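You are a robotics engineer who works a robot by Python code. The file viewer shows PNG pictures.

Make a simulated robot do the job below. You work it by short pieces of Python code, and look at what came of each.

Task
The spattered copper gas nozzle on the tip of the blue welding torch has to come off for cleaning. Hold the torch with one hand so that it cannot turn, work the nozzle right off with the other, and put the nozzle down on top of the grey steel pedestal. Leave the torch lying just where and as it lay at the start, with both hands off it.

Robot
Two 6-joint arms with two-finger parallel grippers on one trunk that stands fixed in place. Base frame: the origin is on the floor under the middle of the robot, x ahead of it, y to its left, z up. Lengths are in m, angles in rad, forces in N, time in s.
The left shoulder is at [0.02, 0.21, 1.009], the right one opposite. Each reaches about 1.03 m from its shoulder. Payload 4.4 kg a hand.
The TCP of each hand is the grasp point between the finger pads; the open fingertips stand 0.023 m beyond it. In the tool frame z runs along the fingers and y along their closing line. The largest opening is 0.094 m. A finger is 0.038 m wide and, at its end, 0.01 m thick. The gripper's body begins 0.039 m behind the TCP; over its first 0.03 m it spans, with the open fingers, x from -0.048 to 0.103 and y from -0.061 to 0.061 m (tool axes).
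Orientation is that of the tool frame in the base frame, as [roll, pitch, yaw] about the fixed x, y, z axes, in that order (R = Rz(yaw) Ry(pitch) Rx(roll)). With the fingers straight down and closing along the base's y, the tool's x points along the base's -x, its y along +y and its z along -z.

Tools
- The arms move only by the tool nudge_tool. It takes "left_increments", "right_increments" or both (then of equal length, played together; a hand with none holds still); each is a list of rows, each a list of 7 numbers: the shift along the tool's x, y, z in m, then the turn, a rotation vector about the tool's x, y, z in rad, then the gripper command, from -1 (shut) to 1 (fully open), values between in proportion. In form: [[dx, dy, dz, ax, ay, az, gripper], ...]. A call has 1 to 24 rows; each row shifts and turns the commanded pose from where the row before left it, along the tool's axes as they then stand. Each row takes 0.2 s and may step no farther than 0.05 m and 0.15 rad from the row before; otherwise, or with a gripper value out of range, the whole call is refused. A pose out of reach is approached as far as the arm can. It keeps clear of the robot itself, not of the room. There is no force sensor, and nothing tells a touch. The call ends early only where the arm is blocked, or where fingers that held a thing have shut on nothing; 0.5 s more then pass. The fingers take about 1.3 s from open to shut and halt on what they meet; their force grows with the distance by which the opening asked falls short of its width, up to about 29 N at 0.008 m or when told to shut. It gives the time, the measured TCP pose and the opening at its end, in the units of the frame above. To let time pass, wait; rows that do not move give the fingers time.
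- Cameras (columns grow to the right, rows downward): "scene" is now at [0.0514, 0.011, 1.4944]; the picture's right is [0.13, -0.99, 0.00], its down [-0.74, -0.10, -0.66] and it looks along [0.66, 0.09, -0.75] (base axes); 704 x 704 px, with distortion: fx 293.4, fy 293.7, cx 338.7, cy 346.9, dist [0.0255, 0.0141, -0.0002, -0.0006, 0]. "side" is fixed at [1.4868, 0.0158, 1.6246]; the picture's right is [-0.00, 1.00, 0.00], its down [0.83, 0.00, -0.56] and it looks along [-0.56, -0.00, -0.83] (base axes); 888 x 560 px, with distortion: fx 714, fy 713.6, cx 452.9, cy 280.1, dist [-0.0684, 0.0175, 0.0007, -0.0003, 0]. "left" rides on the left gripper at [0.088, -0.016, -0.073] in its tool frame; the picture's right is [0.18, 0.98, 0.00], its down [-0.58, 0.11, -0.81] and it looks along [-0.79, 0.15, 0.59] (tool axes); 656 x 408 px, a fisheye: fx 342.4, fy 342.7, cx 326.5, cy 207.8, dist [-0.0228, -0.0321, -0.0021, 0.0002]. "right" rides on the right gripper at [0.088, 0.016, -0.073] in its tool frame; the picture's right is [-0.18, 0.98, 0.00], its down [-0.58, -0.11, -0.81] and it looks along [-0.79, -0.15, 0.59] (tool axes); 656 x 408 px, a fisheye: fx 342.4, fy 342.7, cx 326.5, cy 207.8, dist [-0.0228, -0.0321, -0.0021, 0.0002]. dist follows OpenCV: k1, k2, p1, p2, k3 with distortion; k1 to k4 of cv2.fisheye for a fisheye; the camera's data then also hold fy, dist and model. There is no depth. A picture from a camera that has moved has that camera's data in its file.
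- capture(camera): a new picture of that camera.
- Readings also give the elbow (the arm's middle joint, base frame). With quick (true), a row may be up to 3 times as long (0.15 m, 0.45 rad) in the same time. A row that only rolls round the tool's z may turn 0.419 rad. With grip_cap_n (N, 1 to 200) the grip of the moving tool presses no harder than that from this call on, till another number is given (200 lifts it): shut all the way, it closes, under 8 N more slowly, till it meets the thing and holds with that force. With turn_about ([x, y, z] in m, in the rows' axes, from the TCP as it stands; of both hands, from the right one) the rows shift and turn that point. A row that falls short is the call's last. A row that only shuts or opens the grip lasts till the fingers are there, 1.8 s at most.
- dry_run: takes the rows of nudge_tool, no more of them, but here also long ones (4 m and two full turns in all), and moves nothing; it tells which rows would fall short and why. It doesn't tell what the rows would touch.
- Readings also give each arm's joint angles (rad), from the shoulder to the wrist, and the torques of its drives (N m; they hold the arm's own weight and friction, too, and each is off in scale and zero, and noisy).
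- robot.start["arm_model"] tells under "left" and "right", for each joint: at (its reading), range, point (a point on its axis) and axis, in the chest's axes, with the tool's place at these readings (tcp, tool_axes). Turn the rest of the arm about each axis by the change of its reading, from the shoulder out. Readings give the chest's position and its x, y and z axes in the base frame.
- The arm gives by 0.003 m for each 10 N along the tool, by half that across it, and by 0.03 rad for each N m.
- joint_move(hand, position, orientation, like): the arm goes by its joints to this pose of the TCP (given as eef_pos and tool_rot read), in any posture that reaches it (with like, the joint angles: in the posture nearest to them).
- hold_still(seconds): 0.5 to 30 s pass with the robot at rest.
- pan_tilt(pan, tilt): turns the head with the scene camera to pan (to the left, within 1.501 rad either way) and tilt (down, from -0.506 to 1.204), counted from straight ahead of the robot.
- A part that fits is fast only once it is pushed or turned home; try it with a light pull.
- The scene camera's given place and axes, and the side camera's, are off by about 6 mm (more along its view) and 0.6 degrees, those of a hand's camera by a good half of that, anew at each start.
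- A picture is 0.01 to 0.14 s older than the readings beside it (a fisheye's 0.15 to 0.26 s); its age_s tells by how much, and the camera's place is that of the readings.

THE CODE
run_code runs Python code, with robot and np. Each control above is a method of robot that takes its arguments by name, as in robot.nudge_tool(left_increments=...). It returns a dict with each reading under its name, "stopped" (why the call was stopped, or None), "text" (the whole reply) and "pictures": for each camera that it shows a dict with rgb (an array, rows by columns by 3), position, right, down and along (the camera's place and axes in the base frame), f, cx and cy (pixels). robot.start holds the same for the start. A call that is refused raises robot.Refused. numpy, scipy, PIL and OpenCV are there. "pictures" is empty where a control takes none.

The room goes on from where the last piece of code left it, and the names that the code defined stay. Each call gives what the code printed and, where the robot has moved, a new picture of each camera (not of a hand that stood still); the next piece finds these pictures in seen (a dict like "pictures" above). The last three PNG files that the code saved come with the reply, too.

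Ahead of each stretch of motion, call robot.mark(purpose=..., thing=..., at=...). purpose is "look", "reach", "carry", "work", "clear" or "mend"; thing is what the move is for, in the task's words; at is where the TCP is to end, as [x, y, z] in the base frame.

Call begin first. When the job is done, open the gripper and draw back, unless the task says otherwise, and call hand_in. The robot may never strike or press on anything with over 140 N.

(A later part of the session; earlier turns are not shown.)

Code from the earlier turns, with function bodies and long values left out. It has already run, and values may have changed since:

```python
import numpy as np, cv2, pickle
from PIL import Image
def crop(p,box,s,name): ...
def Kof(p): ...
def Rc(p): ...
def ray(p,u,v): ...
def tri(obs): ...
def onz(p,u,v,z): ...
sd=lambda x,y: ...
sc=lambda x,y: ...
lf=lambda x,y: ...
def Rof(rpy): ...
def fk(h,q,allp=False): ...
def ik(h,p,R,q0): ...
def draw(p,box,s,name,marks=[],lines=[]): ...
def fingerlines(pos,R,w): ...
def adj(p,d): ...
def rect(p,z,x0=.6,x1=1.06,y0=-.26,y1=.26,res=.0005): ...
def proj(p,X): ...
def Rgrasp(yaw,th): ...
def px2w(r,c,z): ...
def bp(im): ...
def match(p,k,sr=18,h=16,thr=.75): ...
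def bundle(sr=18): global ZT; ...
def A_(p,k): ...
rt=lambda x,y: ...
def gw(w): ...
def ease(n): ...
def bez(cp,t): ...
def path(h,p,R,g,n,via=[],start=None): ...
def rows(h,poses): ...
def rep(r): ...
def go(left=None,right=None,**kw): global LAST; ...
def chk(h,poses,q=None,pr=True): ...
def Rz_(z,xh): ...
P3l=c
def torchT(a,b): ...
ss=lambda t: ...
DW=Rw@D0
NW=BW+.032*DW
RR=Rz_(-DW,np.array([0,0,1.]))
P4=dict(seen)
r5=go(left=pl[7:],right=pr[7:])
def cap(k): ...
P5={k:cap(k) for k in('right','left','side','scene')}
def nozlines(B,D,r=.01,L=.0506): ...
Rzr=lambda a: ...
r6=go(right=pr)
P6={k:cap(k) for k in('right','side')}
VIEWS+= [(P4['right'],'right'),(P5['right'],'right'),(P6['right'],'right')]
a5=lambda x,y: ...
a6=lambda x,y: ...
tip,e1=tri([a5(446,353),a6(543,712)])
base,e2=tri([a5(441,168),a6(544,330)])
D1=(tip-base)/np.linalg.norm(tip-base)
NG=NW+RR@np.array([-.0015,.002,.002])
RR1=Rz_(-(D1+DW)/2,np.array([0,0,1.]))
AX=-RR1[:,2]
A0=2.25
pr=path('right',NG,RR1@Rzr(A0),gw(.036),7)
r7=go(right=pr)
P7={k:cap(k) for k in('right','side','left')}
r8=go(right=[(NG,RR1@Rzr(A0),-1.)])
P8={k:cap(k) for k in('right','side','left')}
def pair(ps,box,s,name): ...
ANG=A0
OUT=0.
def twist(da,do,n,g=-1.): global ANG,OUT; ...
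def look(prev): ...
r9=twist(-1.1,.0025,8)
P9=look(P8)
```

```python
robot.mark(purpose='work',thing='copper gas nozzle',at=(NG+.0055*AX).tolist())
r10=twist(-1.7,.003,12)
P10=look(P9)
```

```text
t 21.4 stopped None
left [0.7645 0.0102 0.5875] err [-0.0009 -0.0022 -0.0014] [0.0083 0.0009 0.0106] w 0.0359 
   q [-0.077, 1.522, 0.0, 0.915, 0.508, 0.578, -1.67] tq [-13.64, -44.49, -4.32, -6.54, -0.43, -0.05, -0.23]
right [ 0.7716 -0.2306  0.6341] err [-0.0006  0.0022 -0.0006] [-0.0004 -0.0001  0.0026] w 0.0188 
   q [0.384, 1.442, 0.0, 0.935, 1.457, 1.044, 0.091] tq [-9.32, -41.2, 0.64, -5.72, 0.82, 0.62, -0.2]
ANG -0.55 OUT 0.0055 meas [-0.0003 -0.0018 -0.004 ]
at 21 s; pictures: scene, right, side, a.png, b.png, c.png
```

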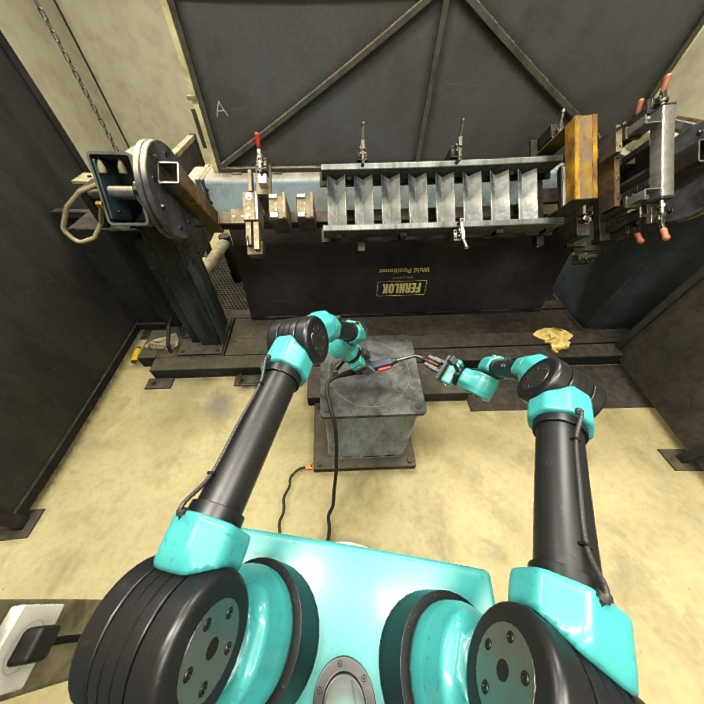

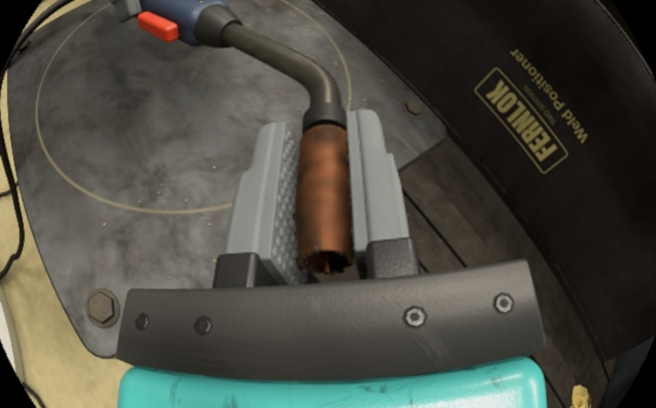

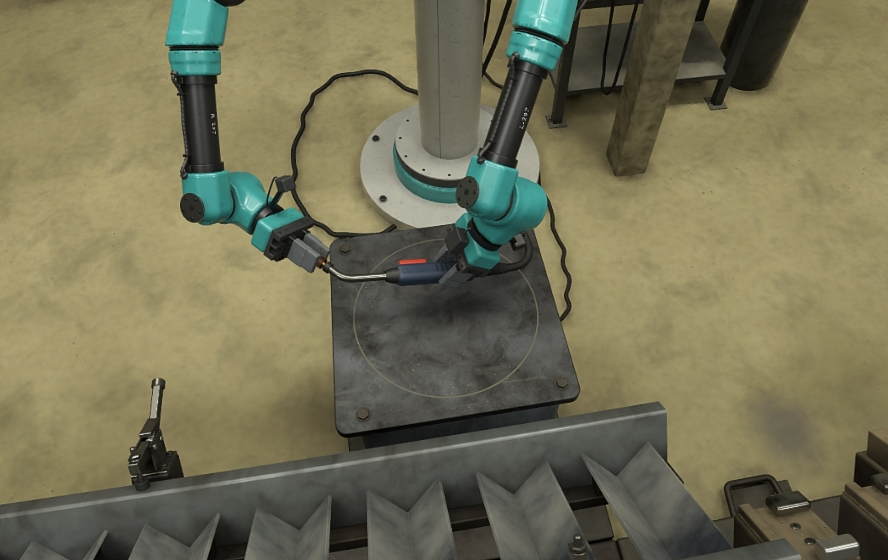

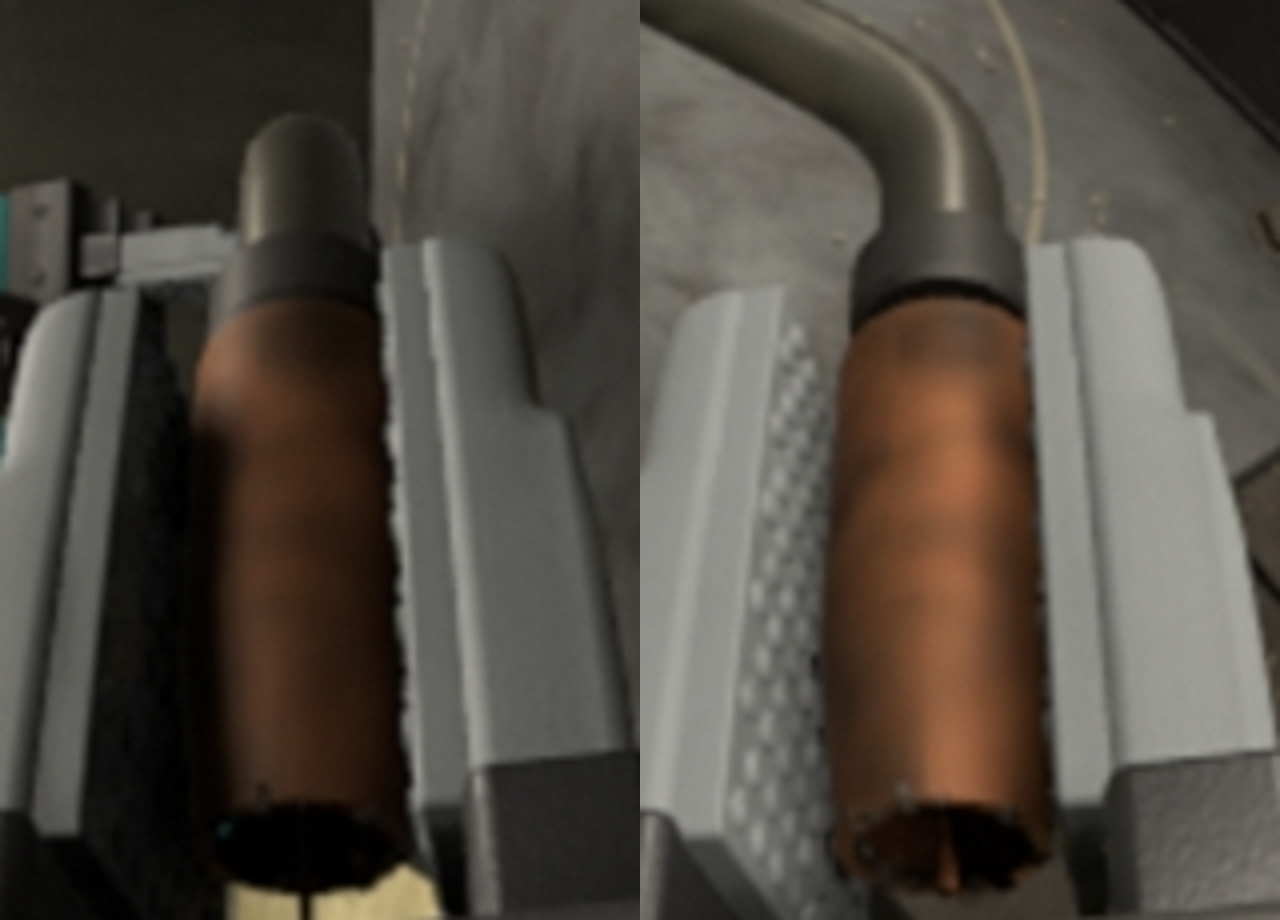

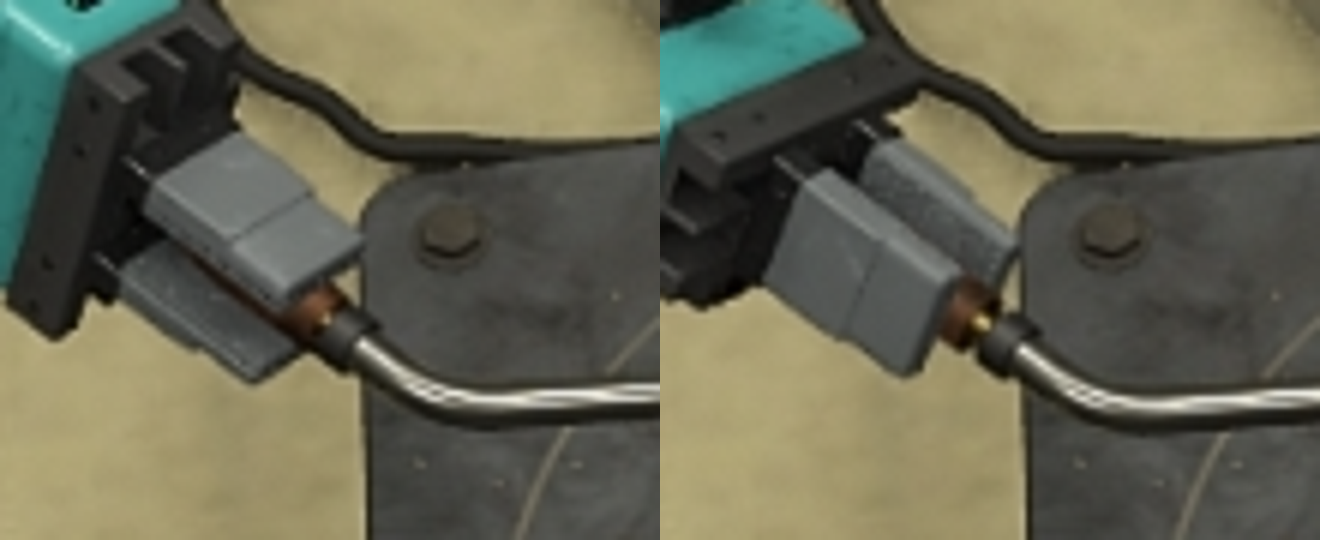

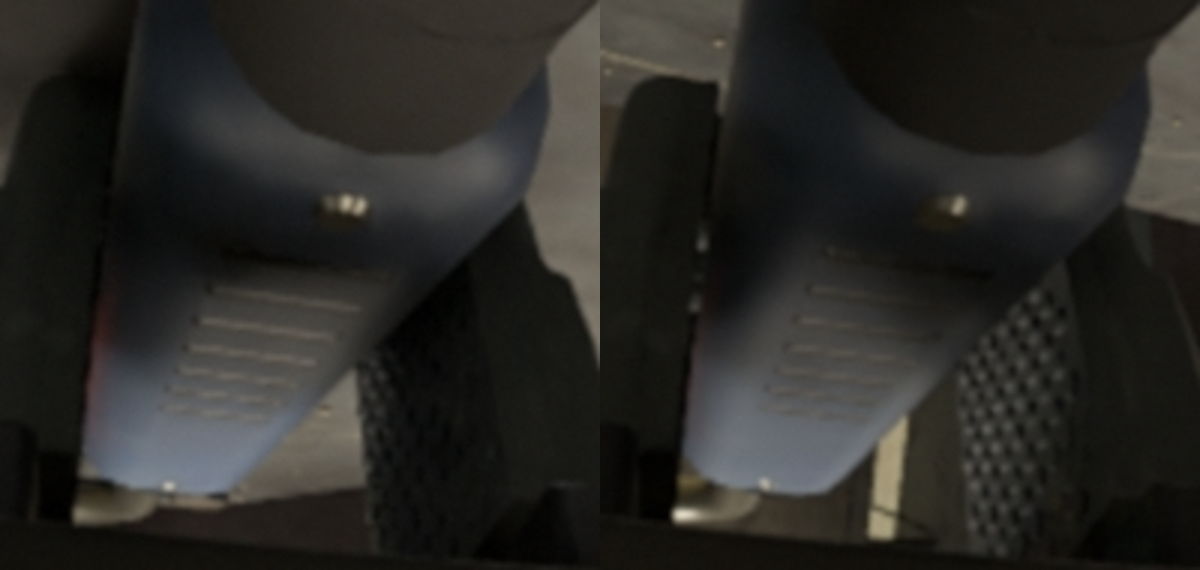

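```python
robot.mark(purpose='work',thing='copper gas nozzle',at=(NG+.0095*AX).tolist())
r11=twist(-.6,.004,5)
P11=look(P10)
```

```text
t 22.8 stopped None
left [0.7654 0.0106 0.5883] err [-0.     -0.0018 -0.0006] [0.0071 0.0015 0.0069] w 0.0359 
   q [-0.077, 1.522, 0.0, 0.911, 0.513, 0.581, -1.676] tq [-10.9, -44.57, -4.19, -6.24, -0.79, -0.47, -0.21]
right [ 0.7693 -0.2329  0.6359] err [-0.0005  0.0031  0.0006] [-0.001  -0.0012  0.0013] w 0.0188 
   q [0.387, 1.436, 0.0, 0.949, 1.463, 1.045, -0.52] tq [-8.21, -43.41, 0.24, -6.69, 0.97, 0.57, -0.23]
ANG -1.15 OUT 0.0095 meas [ 0.0009 -0.0023 -0.0074]
at 23 s; pictures: scene, right, side, a.png, b.png, c.png
```

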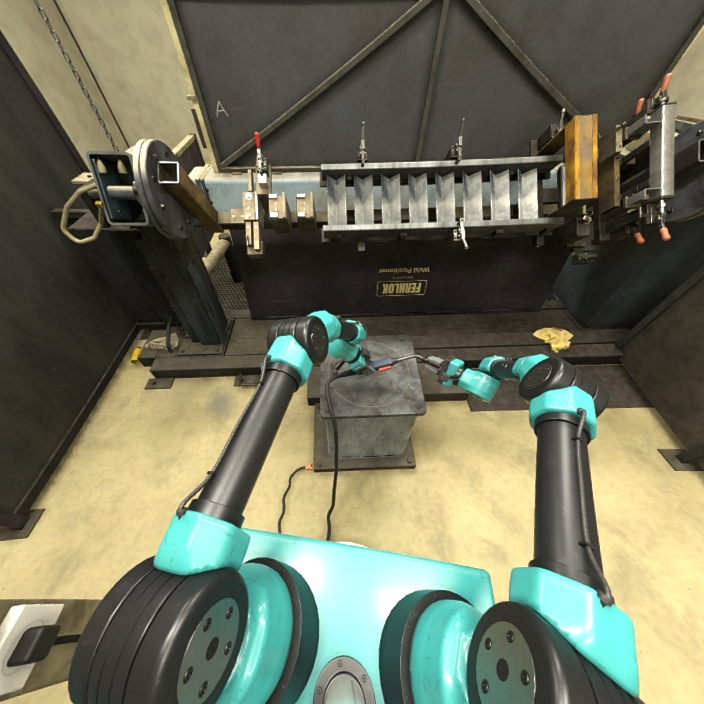

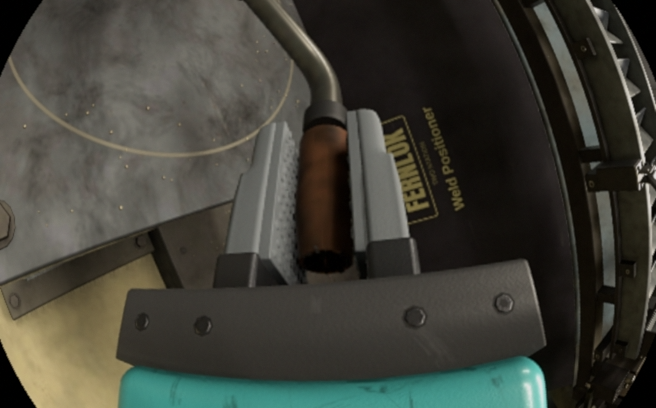

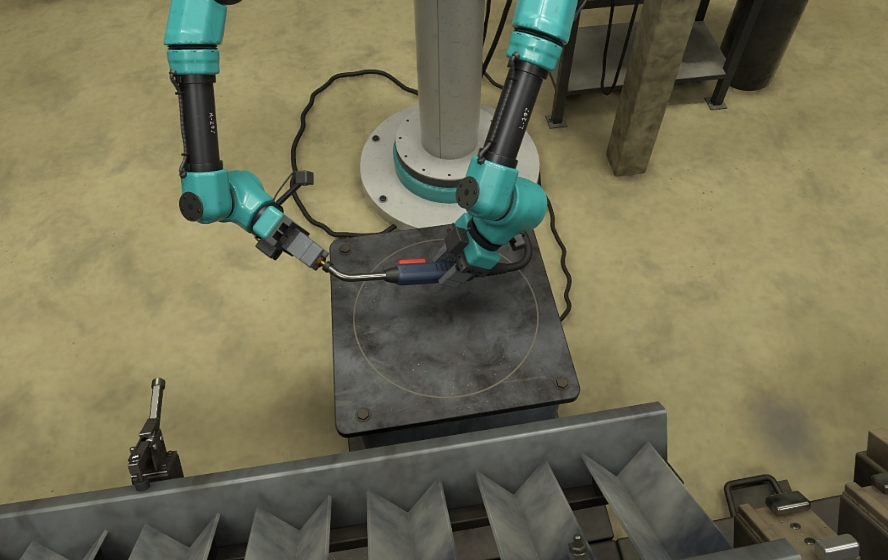

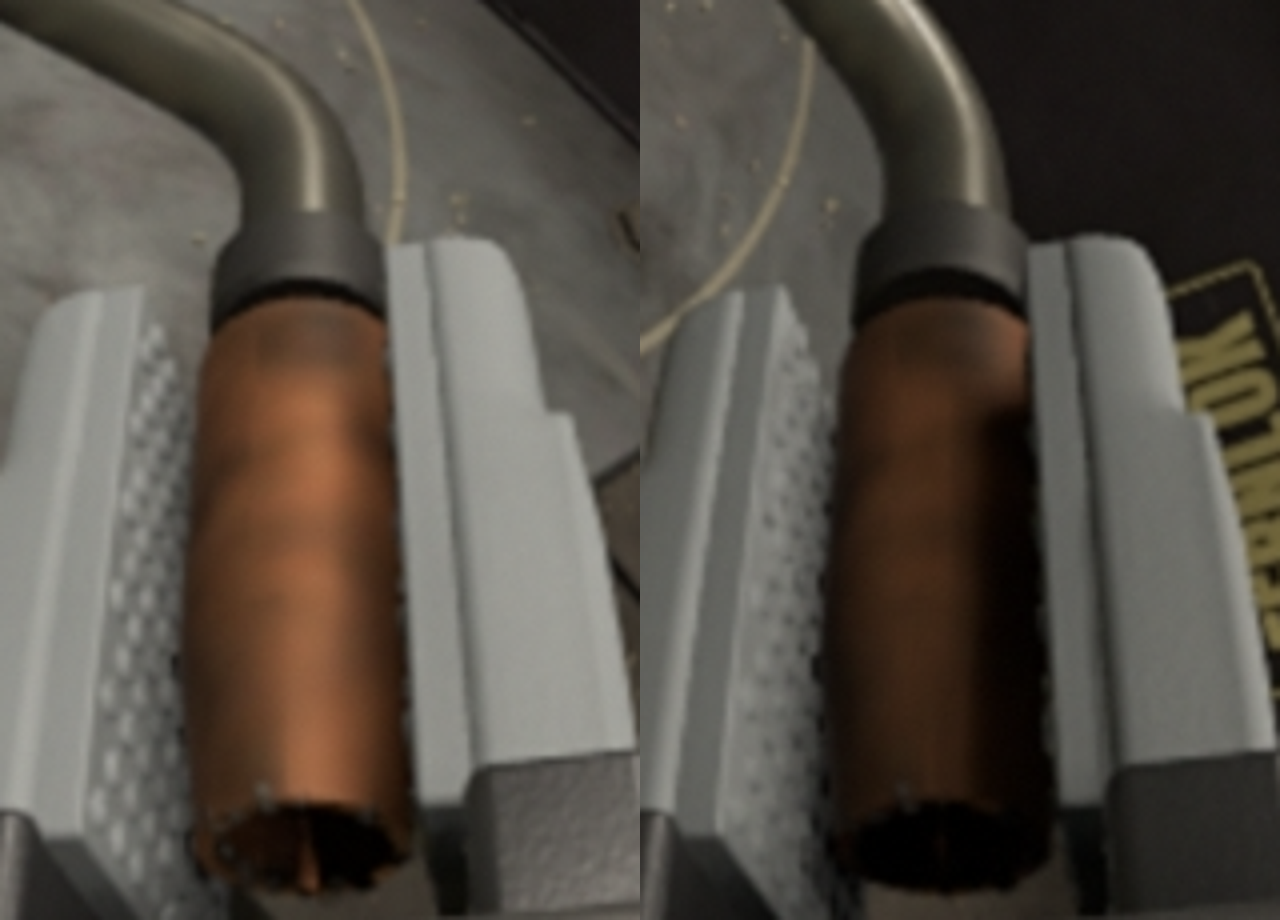

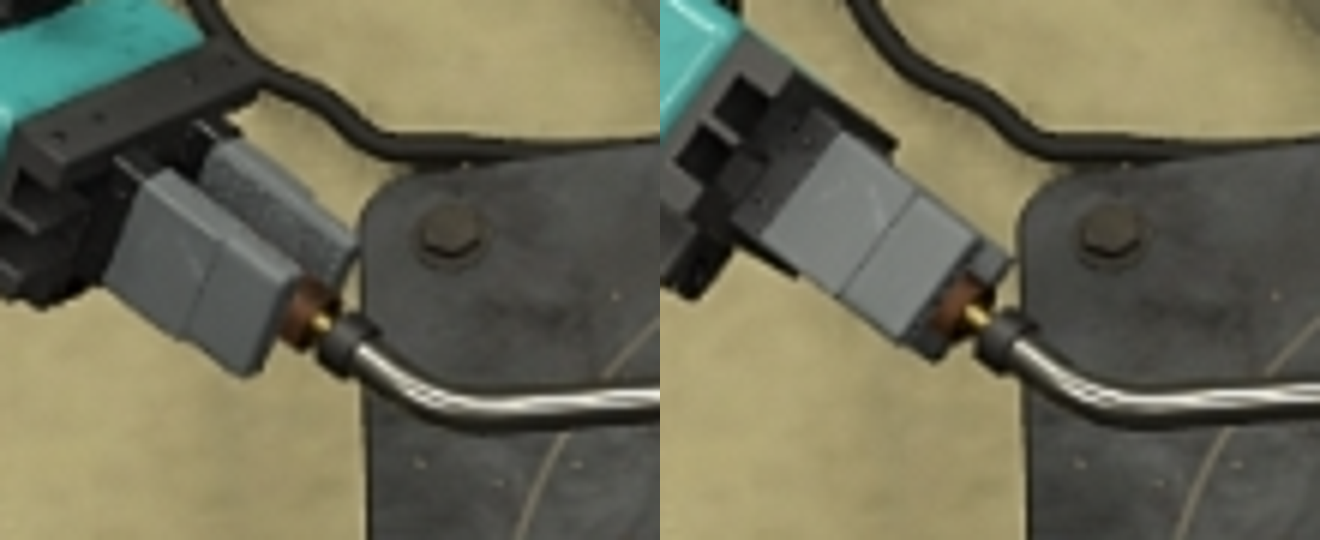

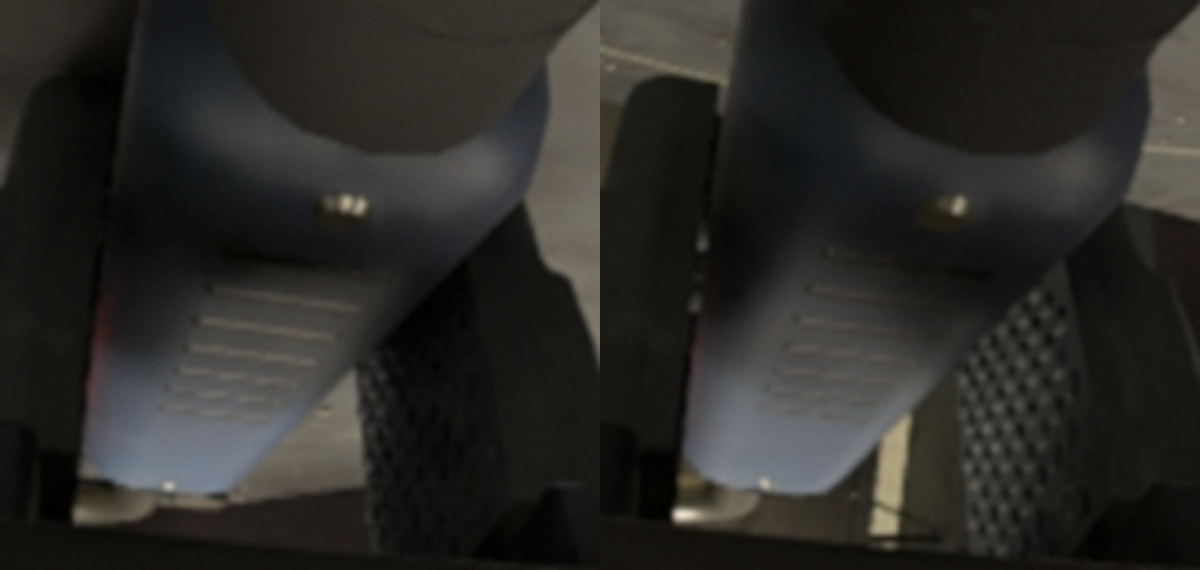

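```python
robot.mark(purpose='work',thing='copper gas nozzle',at=(NG+.0185*AX).tolist())
r12=twist(-2.1,.009,15)
P12=look(P11)
```

```text
t 26.1 stopped None
left [0.7654 0.0108 0.5886] err [-0.     -0.0016 -0.0003] [0.0001 0.0005 0.0053] w 0.0359 
   q [-0.075, 1.524, 0.0, 0.909, 0.522, 0.586, -1.684] tq [-11.17, -44.12, -4.34, -5.79, -0.88, -0.4, -0.15]
right [ 0.7635 -0.2408  0.6369] err [-0.0011  0.0024  0.0001] [ 0.0014 -0.0015 -0.0023] w 0.0181 
   q [0.401, 1.422, 0.0, 0.97, 1.459, 1.054, -2.628] tq [-9.22, -42.45, 0.39, -6.77, 0.85, 0.73, -0.24]
ANG -3.25 OUT 0.0185 meas [ 0.0003 -0.0023 -0.0173]
at 26 s; pictures: scene, right, side, a.png, b.png, c.png
```

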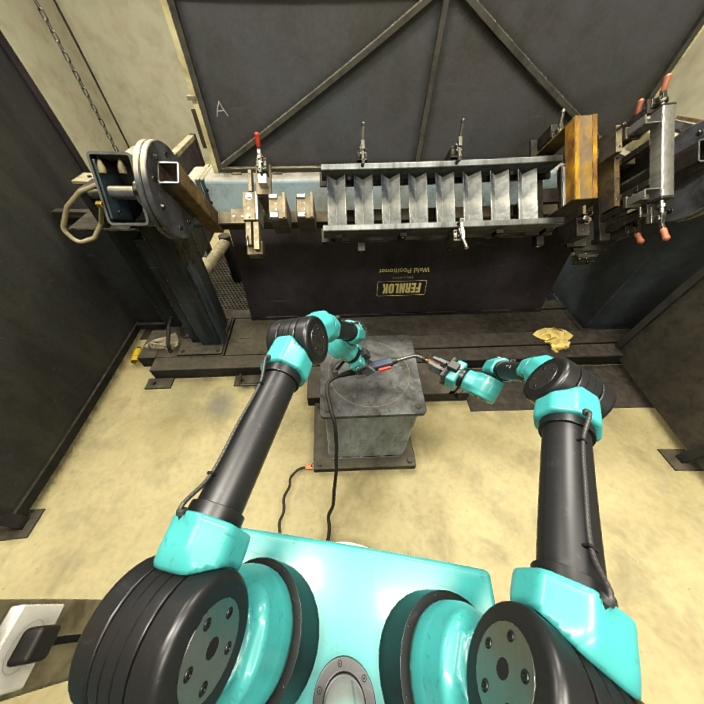

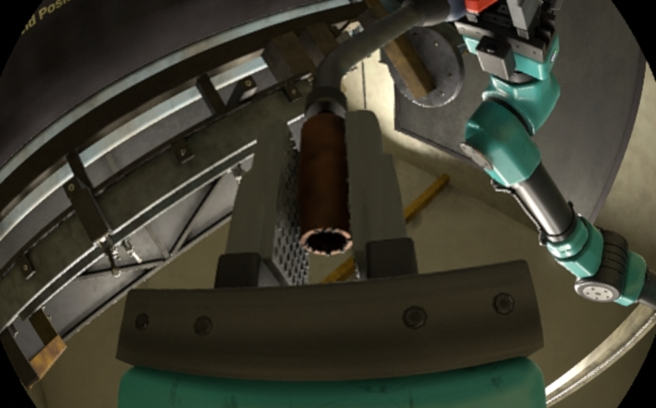

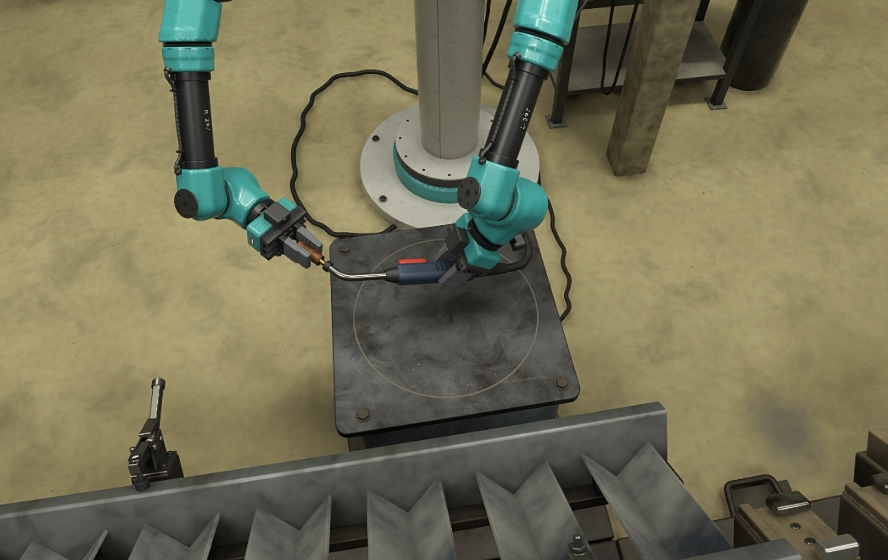

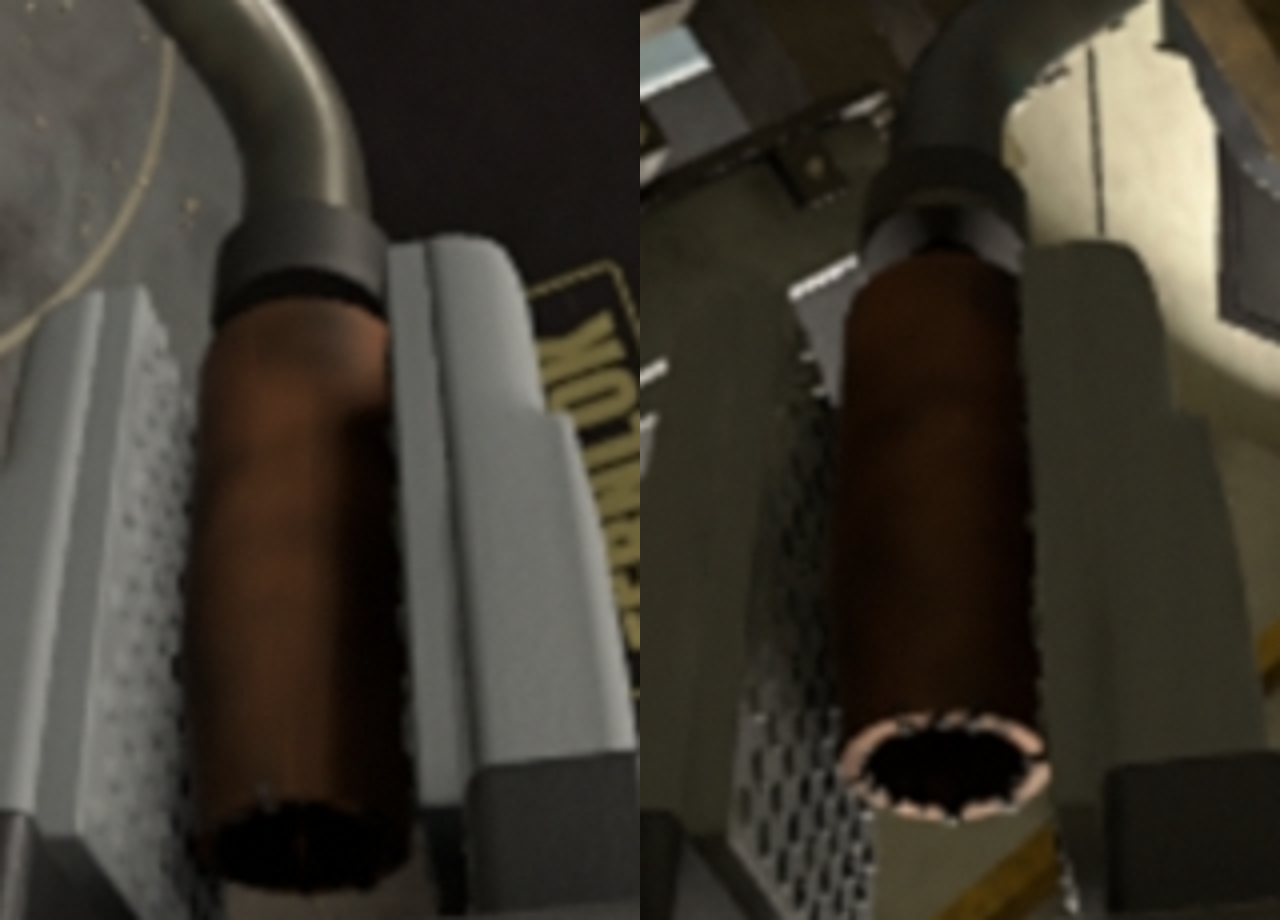

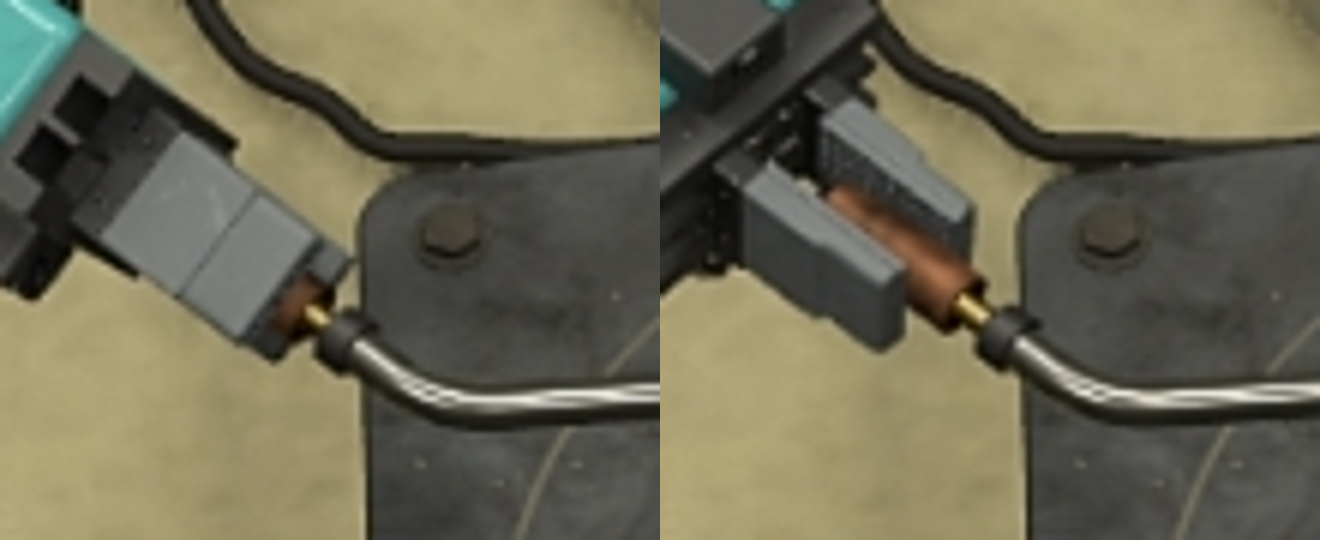

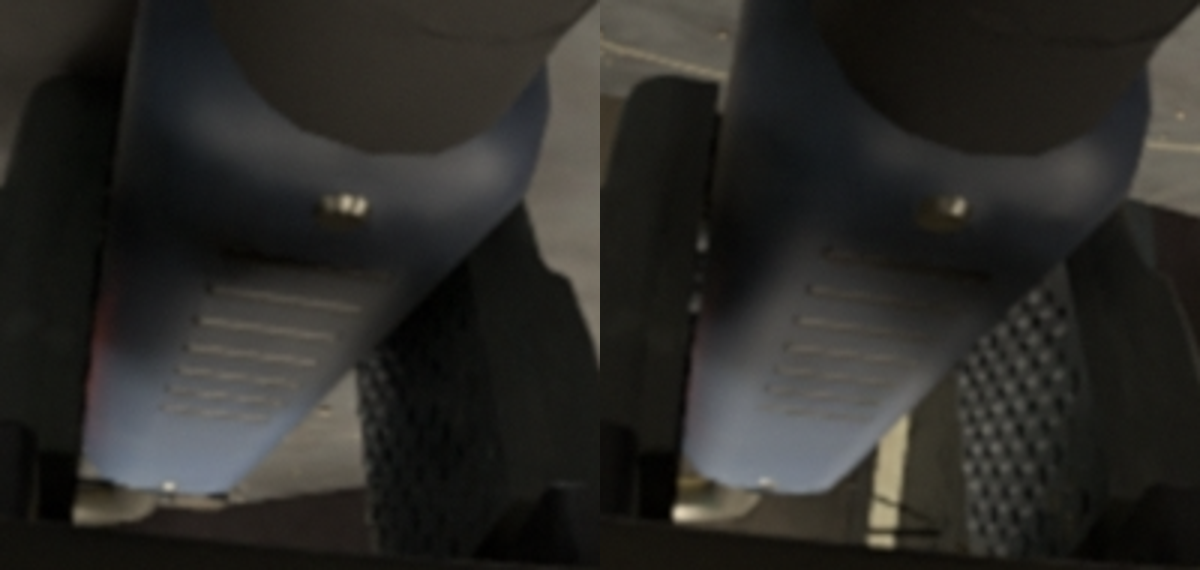

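```python
seq=[P8,P9,P10,P11,P12]; rs=[r8,r9,r10,r11,r12]
strips=[]
for Q in seq:
    p=A_(Q['side'],'side'); v=base-p['position']; w=np.cross(AX,v); w/=np.linalg.norm(w)
    a=np.arange(-.025,.065,.0001); b=np.arange(-.0125,.0125,.0001)
    W=base+a[None,:,None]*AX+b[:,None,None]*w
    uv=proj(p,W.reshape(-1,3)).astype(np.float32).reshape(len(b),len(a),2)
    im=cv2.remap(p['rgb'],uv[...,0],uv[...,1],cv2.INTER_CUBIC); im=(255*(im/255.)**.7).astype(np.uint8)
    for k in range(0,900,50): im[:12,k]=255
    strips.append(im)
Image.fromarray(np.vstack(strips)).save('a.png')
ims=[]
for Q in seq:
    im=np.array(Image.fromarray(Q['right']['rgb']).crop((295,80,360,280)).resize((65*5,1000),Image.BICUBIC)).astype(float)
    m=im[300:700,100:220,0].mean(); ims.append(np.clip(255*(im/m*.55)**.8,0,255).astype(np.uint8))
Image.fromarray(np.hstack(ims)).save('b.png')
```

```text
at 26 s; pictures: a.png, b.png
```

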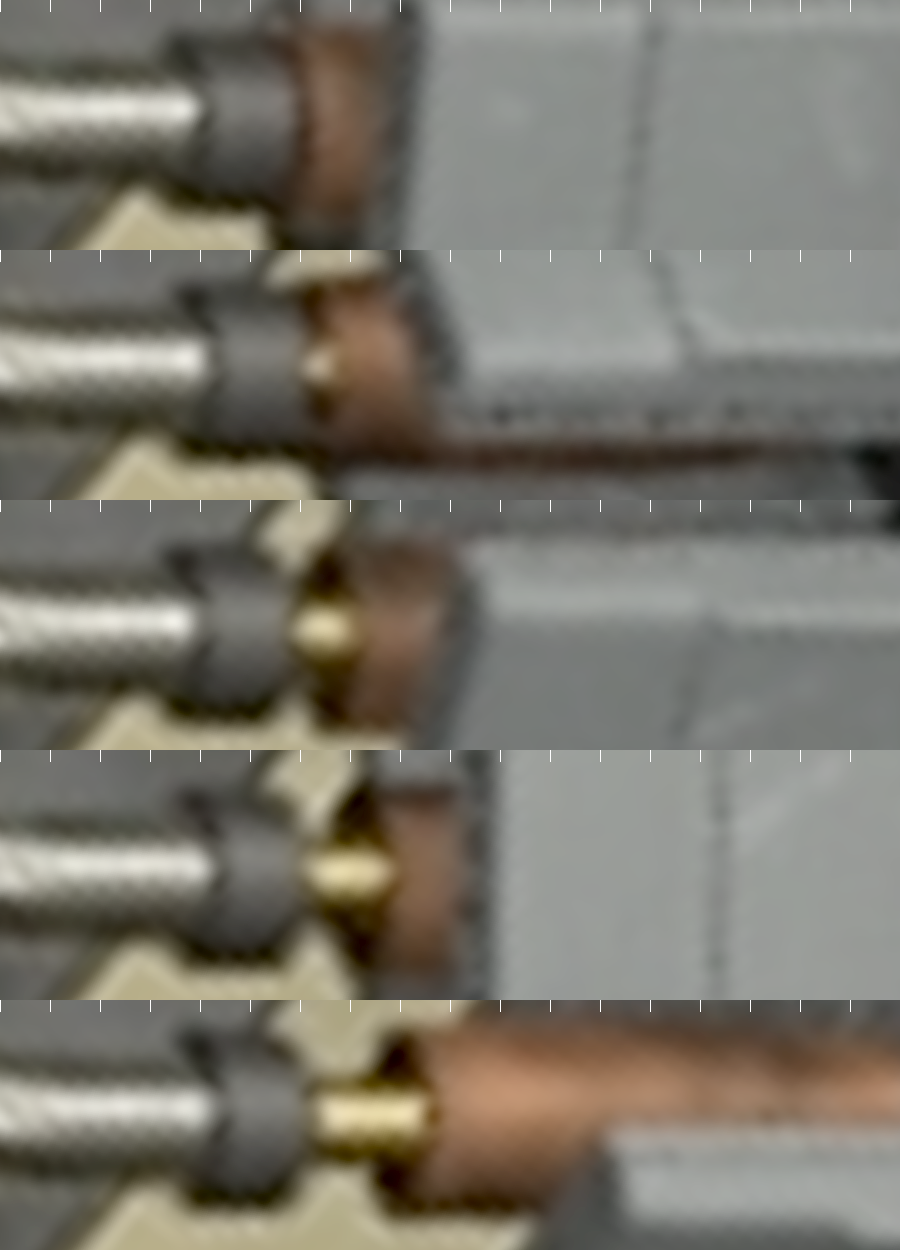

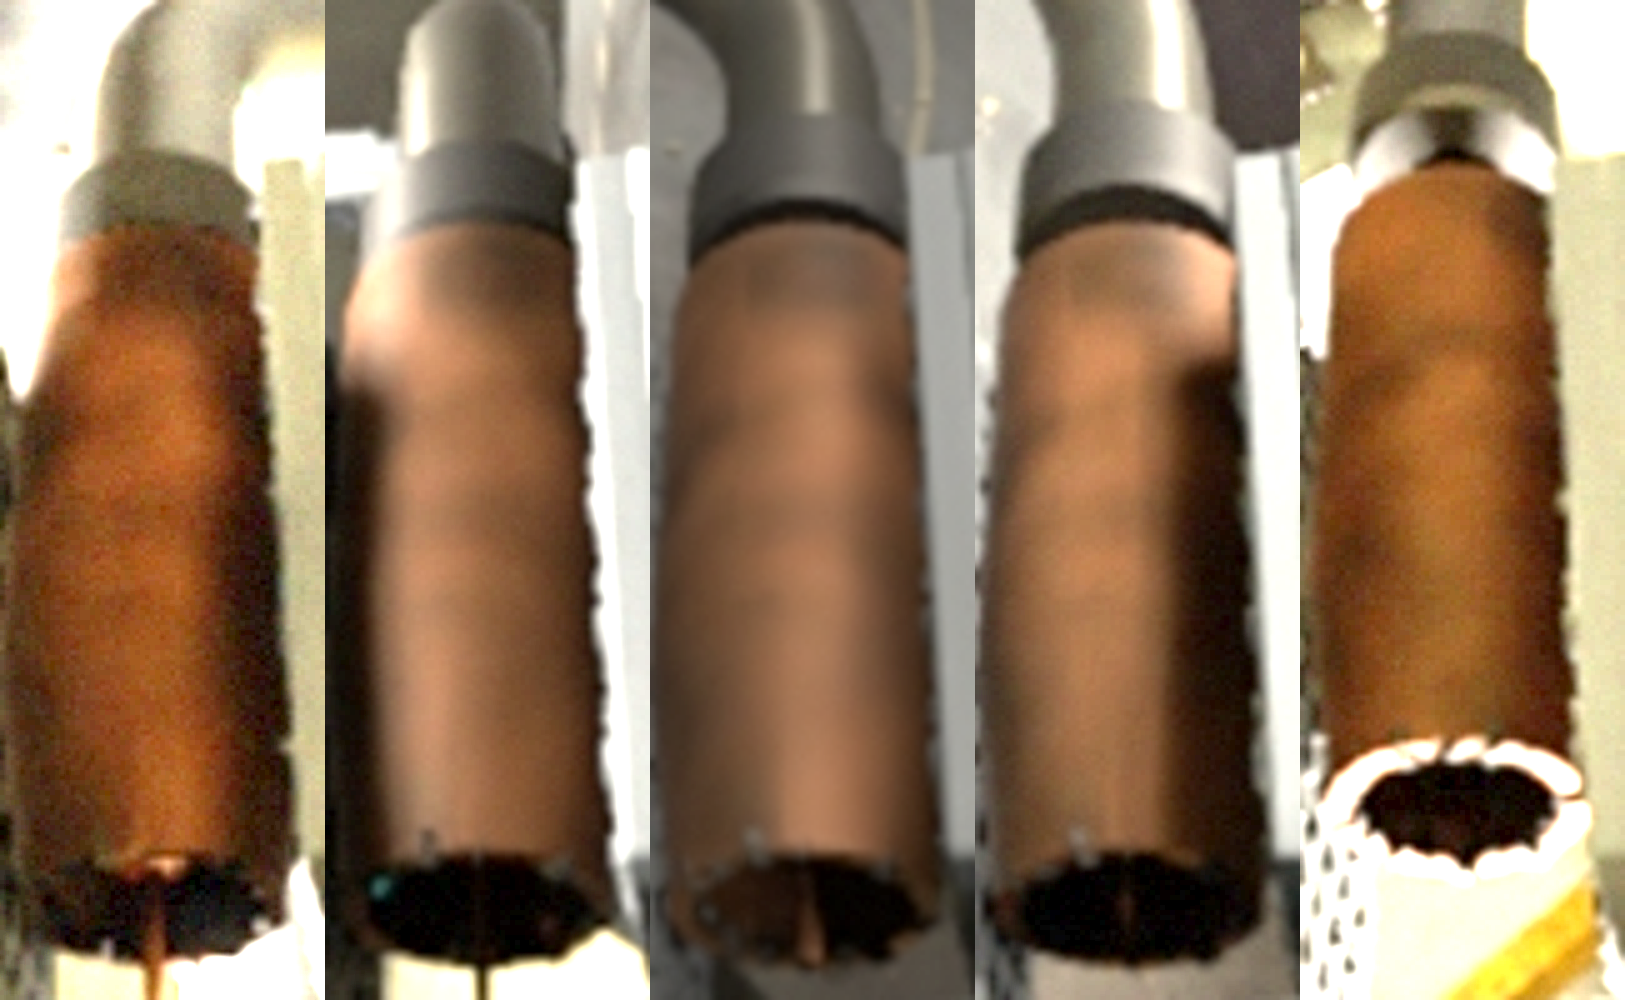

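```python
def unwrap(p,B,R,ph0):
    # R: tool axes; B: nozzle base centre; angle measured in the frame at the first grip
    ph=np.radians(np.arange(-220,100,.25)); s=np.arange(0,.052,.0002)
    rad=np.interp(s,[0,.036,.051],[.0101,.0101,.0082]); a=ph-ph0
    W=B-s[:,None,None]*R[:,2]+rad[:,None,None]*(np.cos(a)[None,:,None]*R[:,0]+np.sin(a)[None,:,None]*R[:,1])
    uv=proj(p,W.reshape(-1,3)).astype(np.float32).reshape(len(s),len(ph),2)
    im=cv2.remap(p['rgb'],uv[...,0],uv[...,1],cv2.INTER_CUBIC)[...,0].astype(np.float32)
    g=np.log(cv2.GaussianBlur(im,(0,0),2)+3); g-=np.median(g[20:220],0); g=np.clip(128+g*450,0,255)
    g[:,abs(a-.19)>1.2]=0; g[:8,::80]=255; return g.astype(np.uint8)
def inhand(p,r,uv):
    R=Rof(r['right_tool_rot']); t=np.array(r['right_eef_pos']); o,d=ray(p,*uv)
    k=-((o-t)@R[:,0])/(d@R[:,0]); T=o+k*d; print('tip in hand',(T-t)@R); return T+.051*R[:,2],R
out=[]
for Q,r,uv,ph0 in[(P5,r5,(331.1,87.9),-2.25),(P6,r6,(328.2,162),-.68),(P7,r7,(323,261),0),(P10,r10,(326,261.3),0),(P12,r12,(326.5,241),0)]:
    p=A_(Q['right'],'right'); B,R=inhand(p,r,uv); out.append(unwrap(p,B,R,ph0))
Image.fromarray(np.vstack(out)).save('a.png')
```

```text
tip in hand [0.     0.0021 0.0681]
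tip in hand [0.     0.0018 0.0187]
tip in hand [-0.     -0.001  -0.0224]
tip in hand [ 0.      0.0012 -0.0231]
tip in hand [ 0.     -0.0015 -0.0156]
at 26 s; pictures: a.png
```

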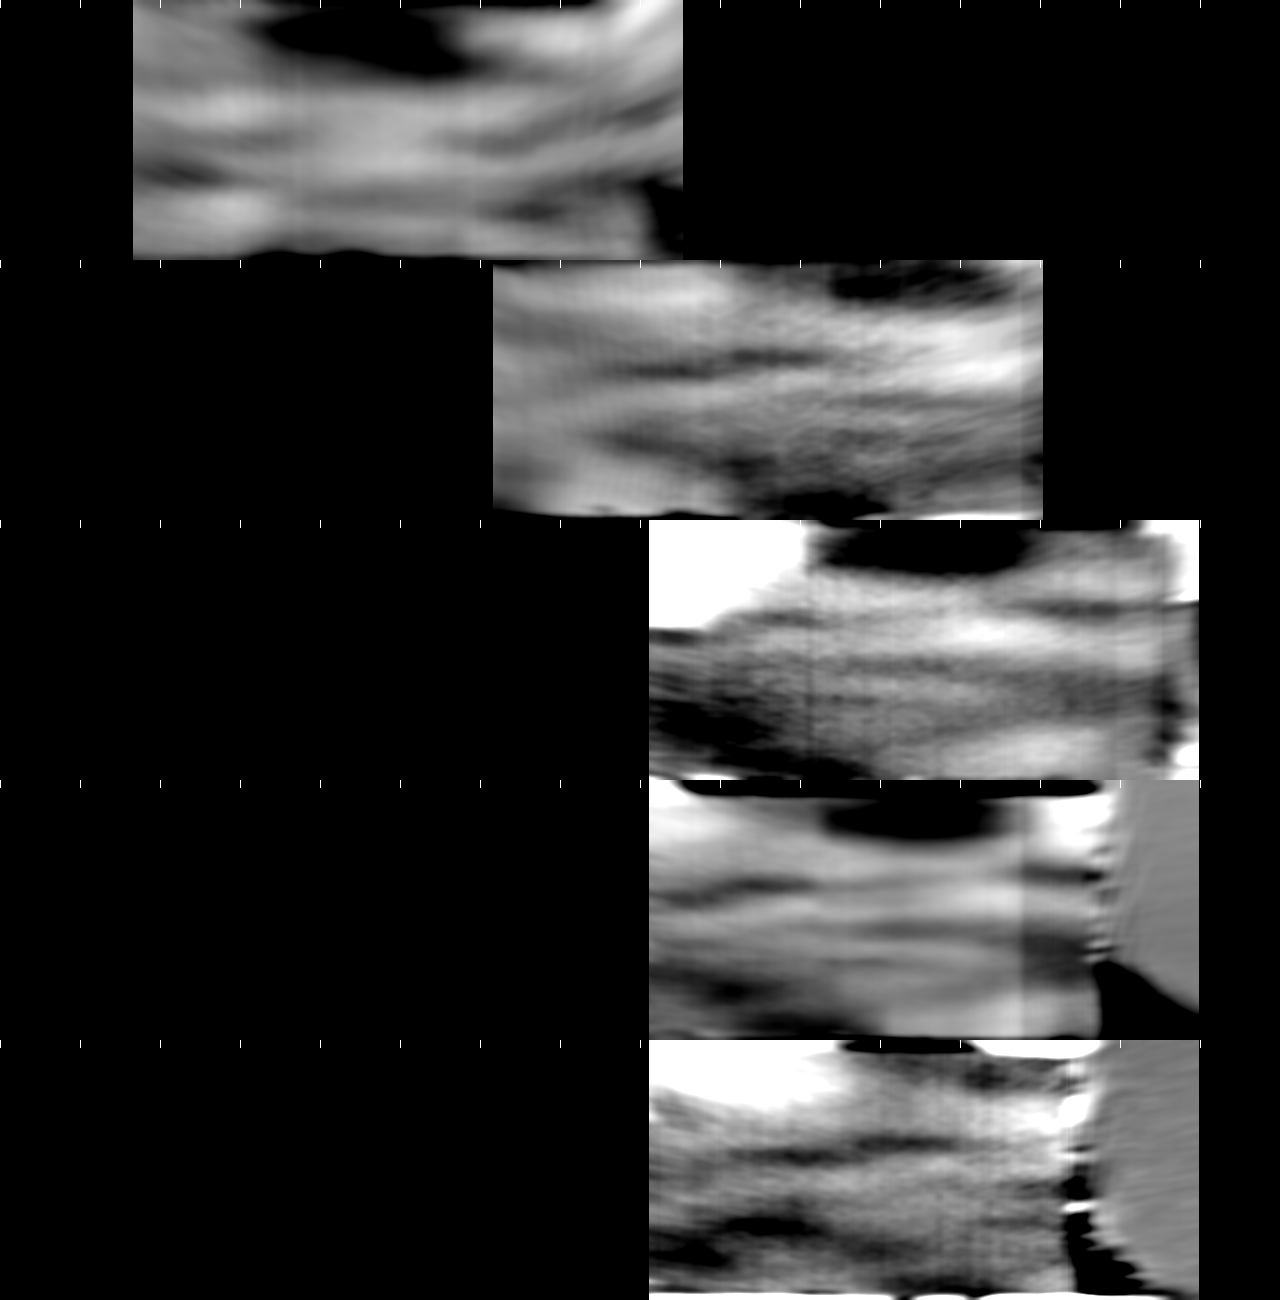

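```python
def strips(seq,name='c.png'):
    out=[]
    for Q in seq:
        p=A_(Q['side'],'side'); v=base-p['position']; w=np.cross(AX,v); w/=np.linalg.norm(w)
        a=np.arange(-.025,.095,.0001); b=np.arange(-.0125,.0125,.0001)
        W=base+a[None,:,None]*AX+b[:,None,None]*w
        uv=proj(p,W.reshape(-1,3)).astype(np.float32).reshape(len(b),len(a),2)
        im=cv2.remap(p['rgb'],uv[...,0],uv[...,1],cv2.INTER_CUBIC); im=(255*(im/255.)**.7).astype(np.uint8)
        im[:12,::50]=255; out.append(im)
    Image.fromarray(np.vstack(out)).save(name)
robot.mark(purpose='work',thing='copper gas nozzle',at=(NG+.0195*AX).tolist())
r13=twist(.7,.001,5)
P13=look(P12); strips([P12,P13],'b.png')
```

```text
t 27.5 stopped None
left [0.7653 0.01   0.5889] err [-0.0001 -0.0024 -0.    ] [0.0002 0.0079 0.0077] w 0.0359 
   q [-0.075, 1.524, 0.0, 0.908, 0.52, 0.588, -1.676] tq [-10.35, -44.33, -3.93, -4.41, -0.96, -0.47, -0.43]
right [ 0.7633 -0.2412  0.6369] err [-0.0007  0.0028 -0.0001] [-0.0016 -0.0073  0.0064] w 0.0173 
   q [0.401, 1.422, 0.0, 0.967, 1.454, 1.058, -1.934] tq [-9.57, -42.67, 0.21, -7.65, 1.31, 0.92, -0.01]
ANG -2.55 OUT 0.0195 meas [ 0.0002 -0.0022 -0.0177]
at 27 s; pictures: scene, right, side, a.png, c.png, b.png
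```

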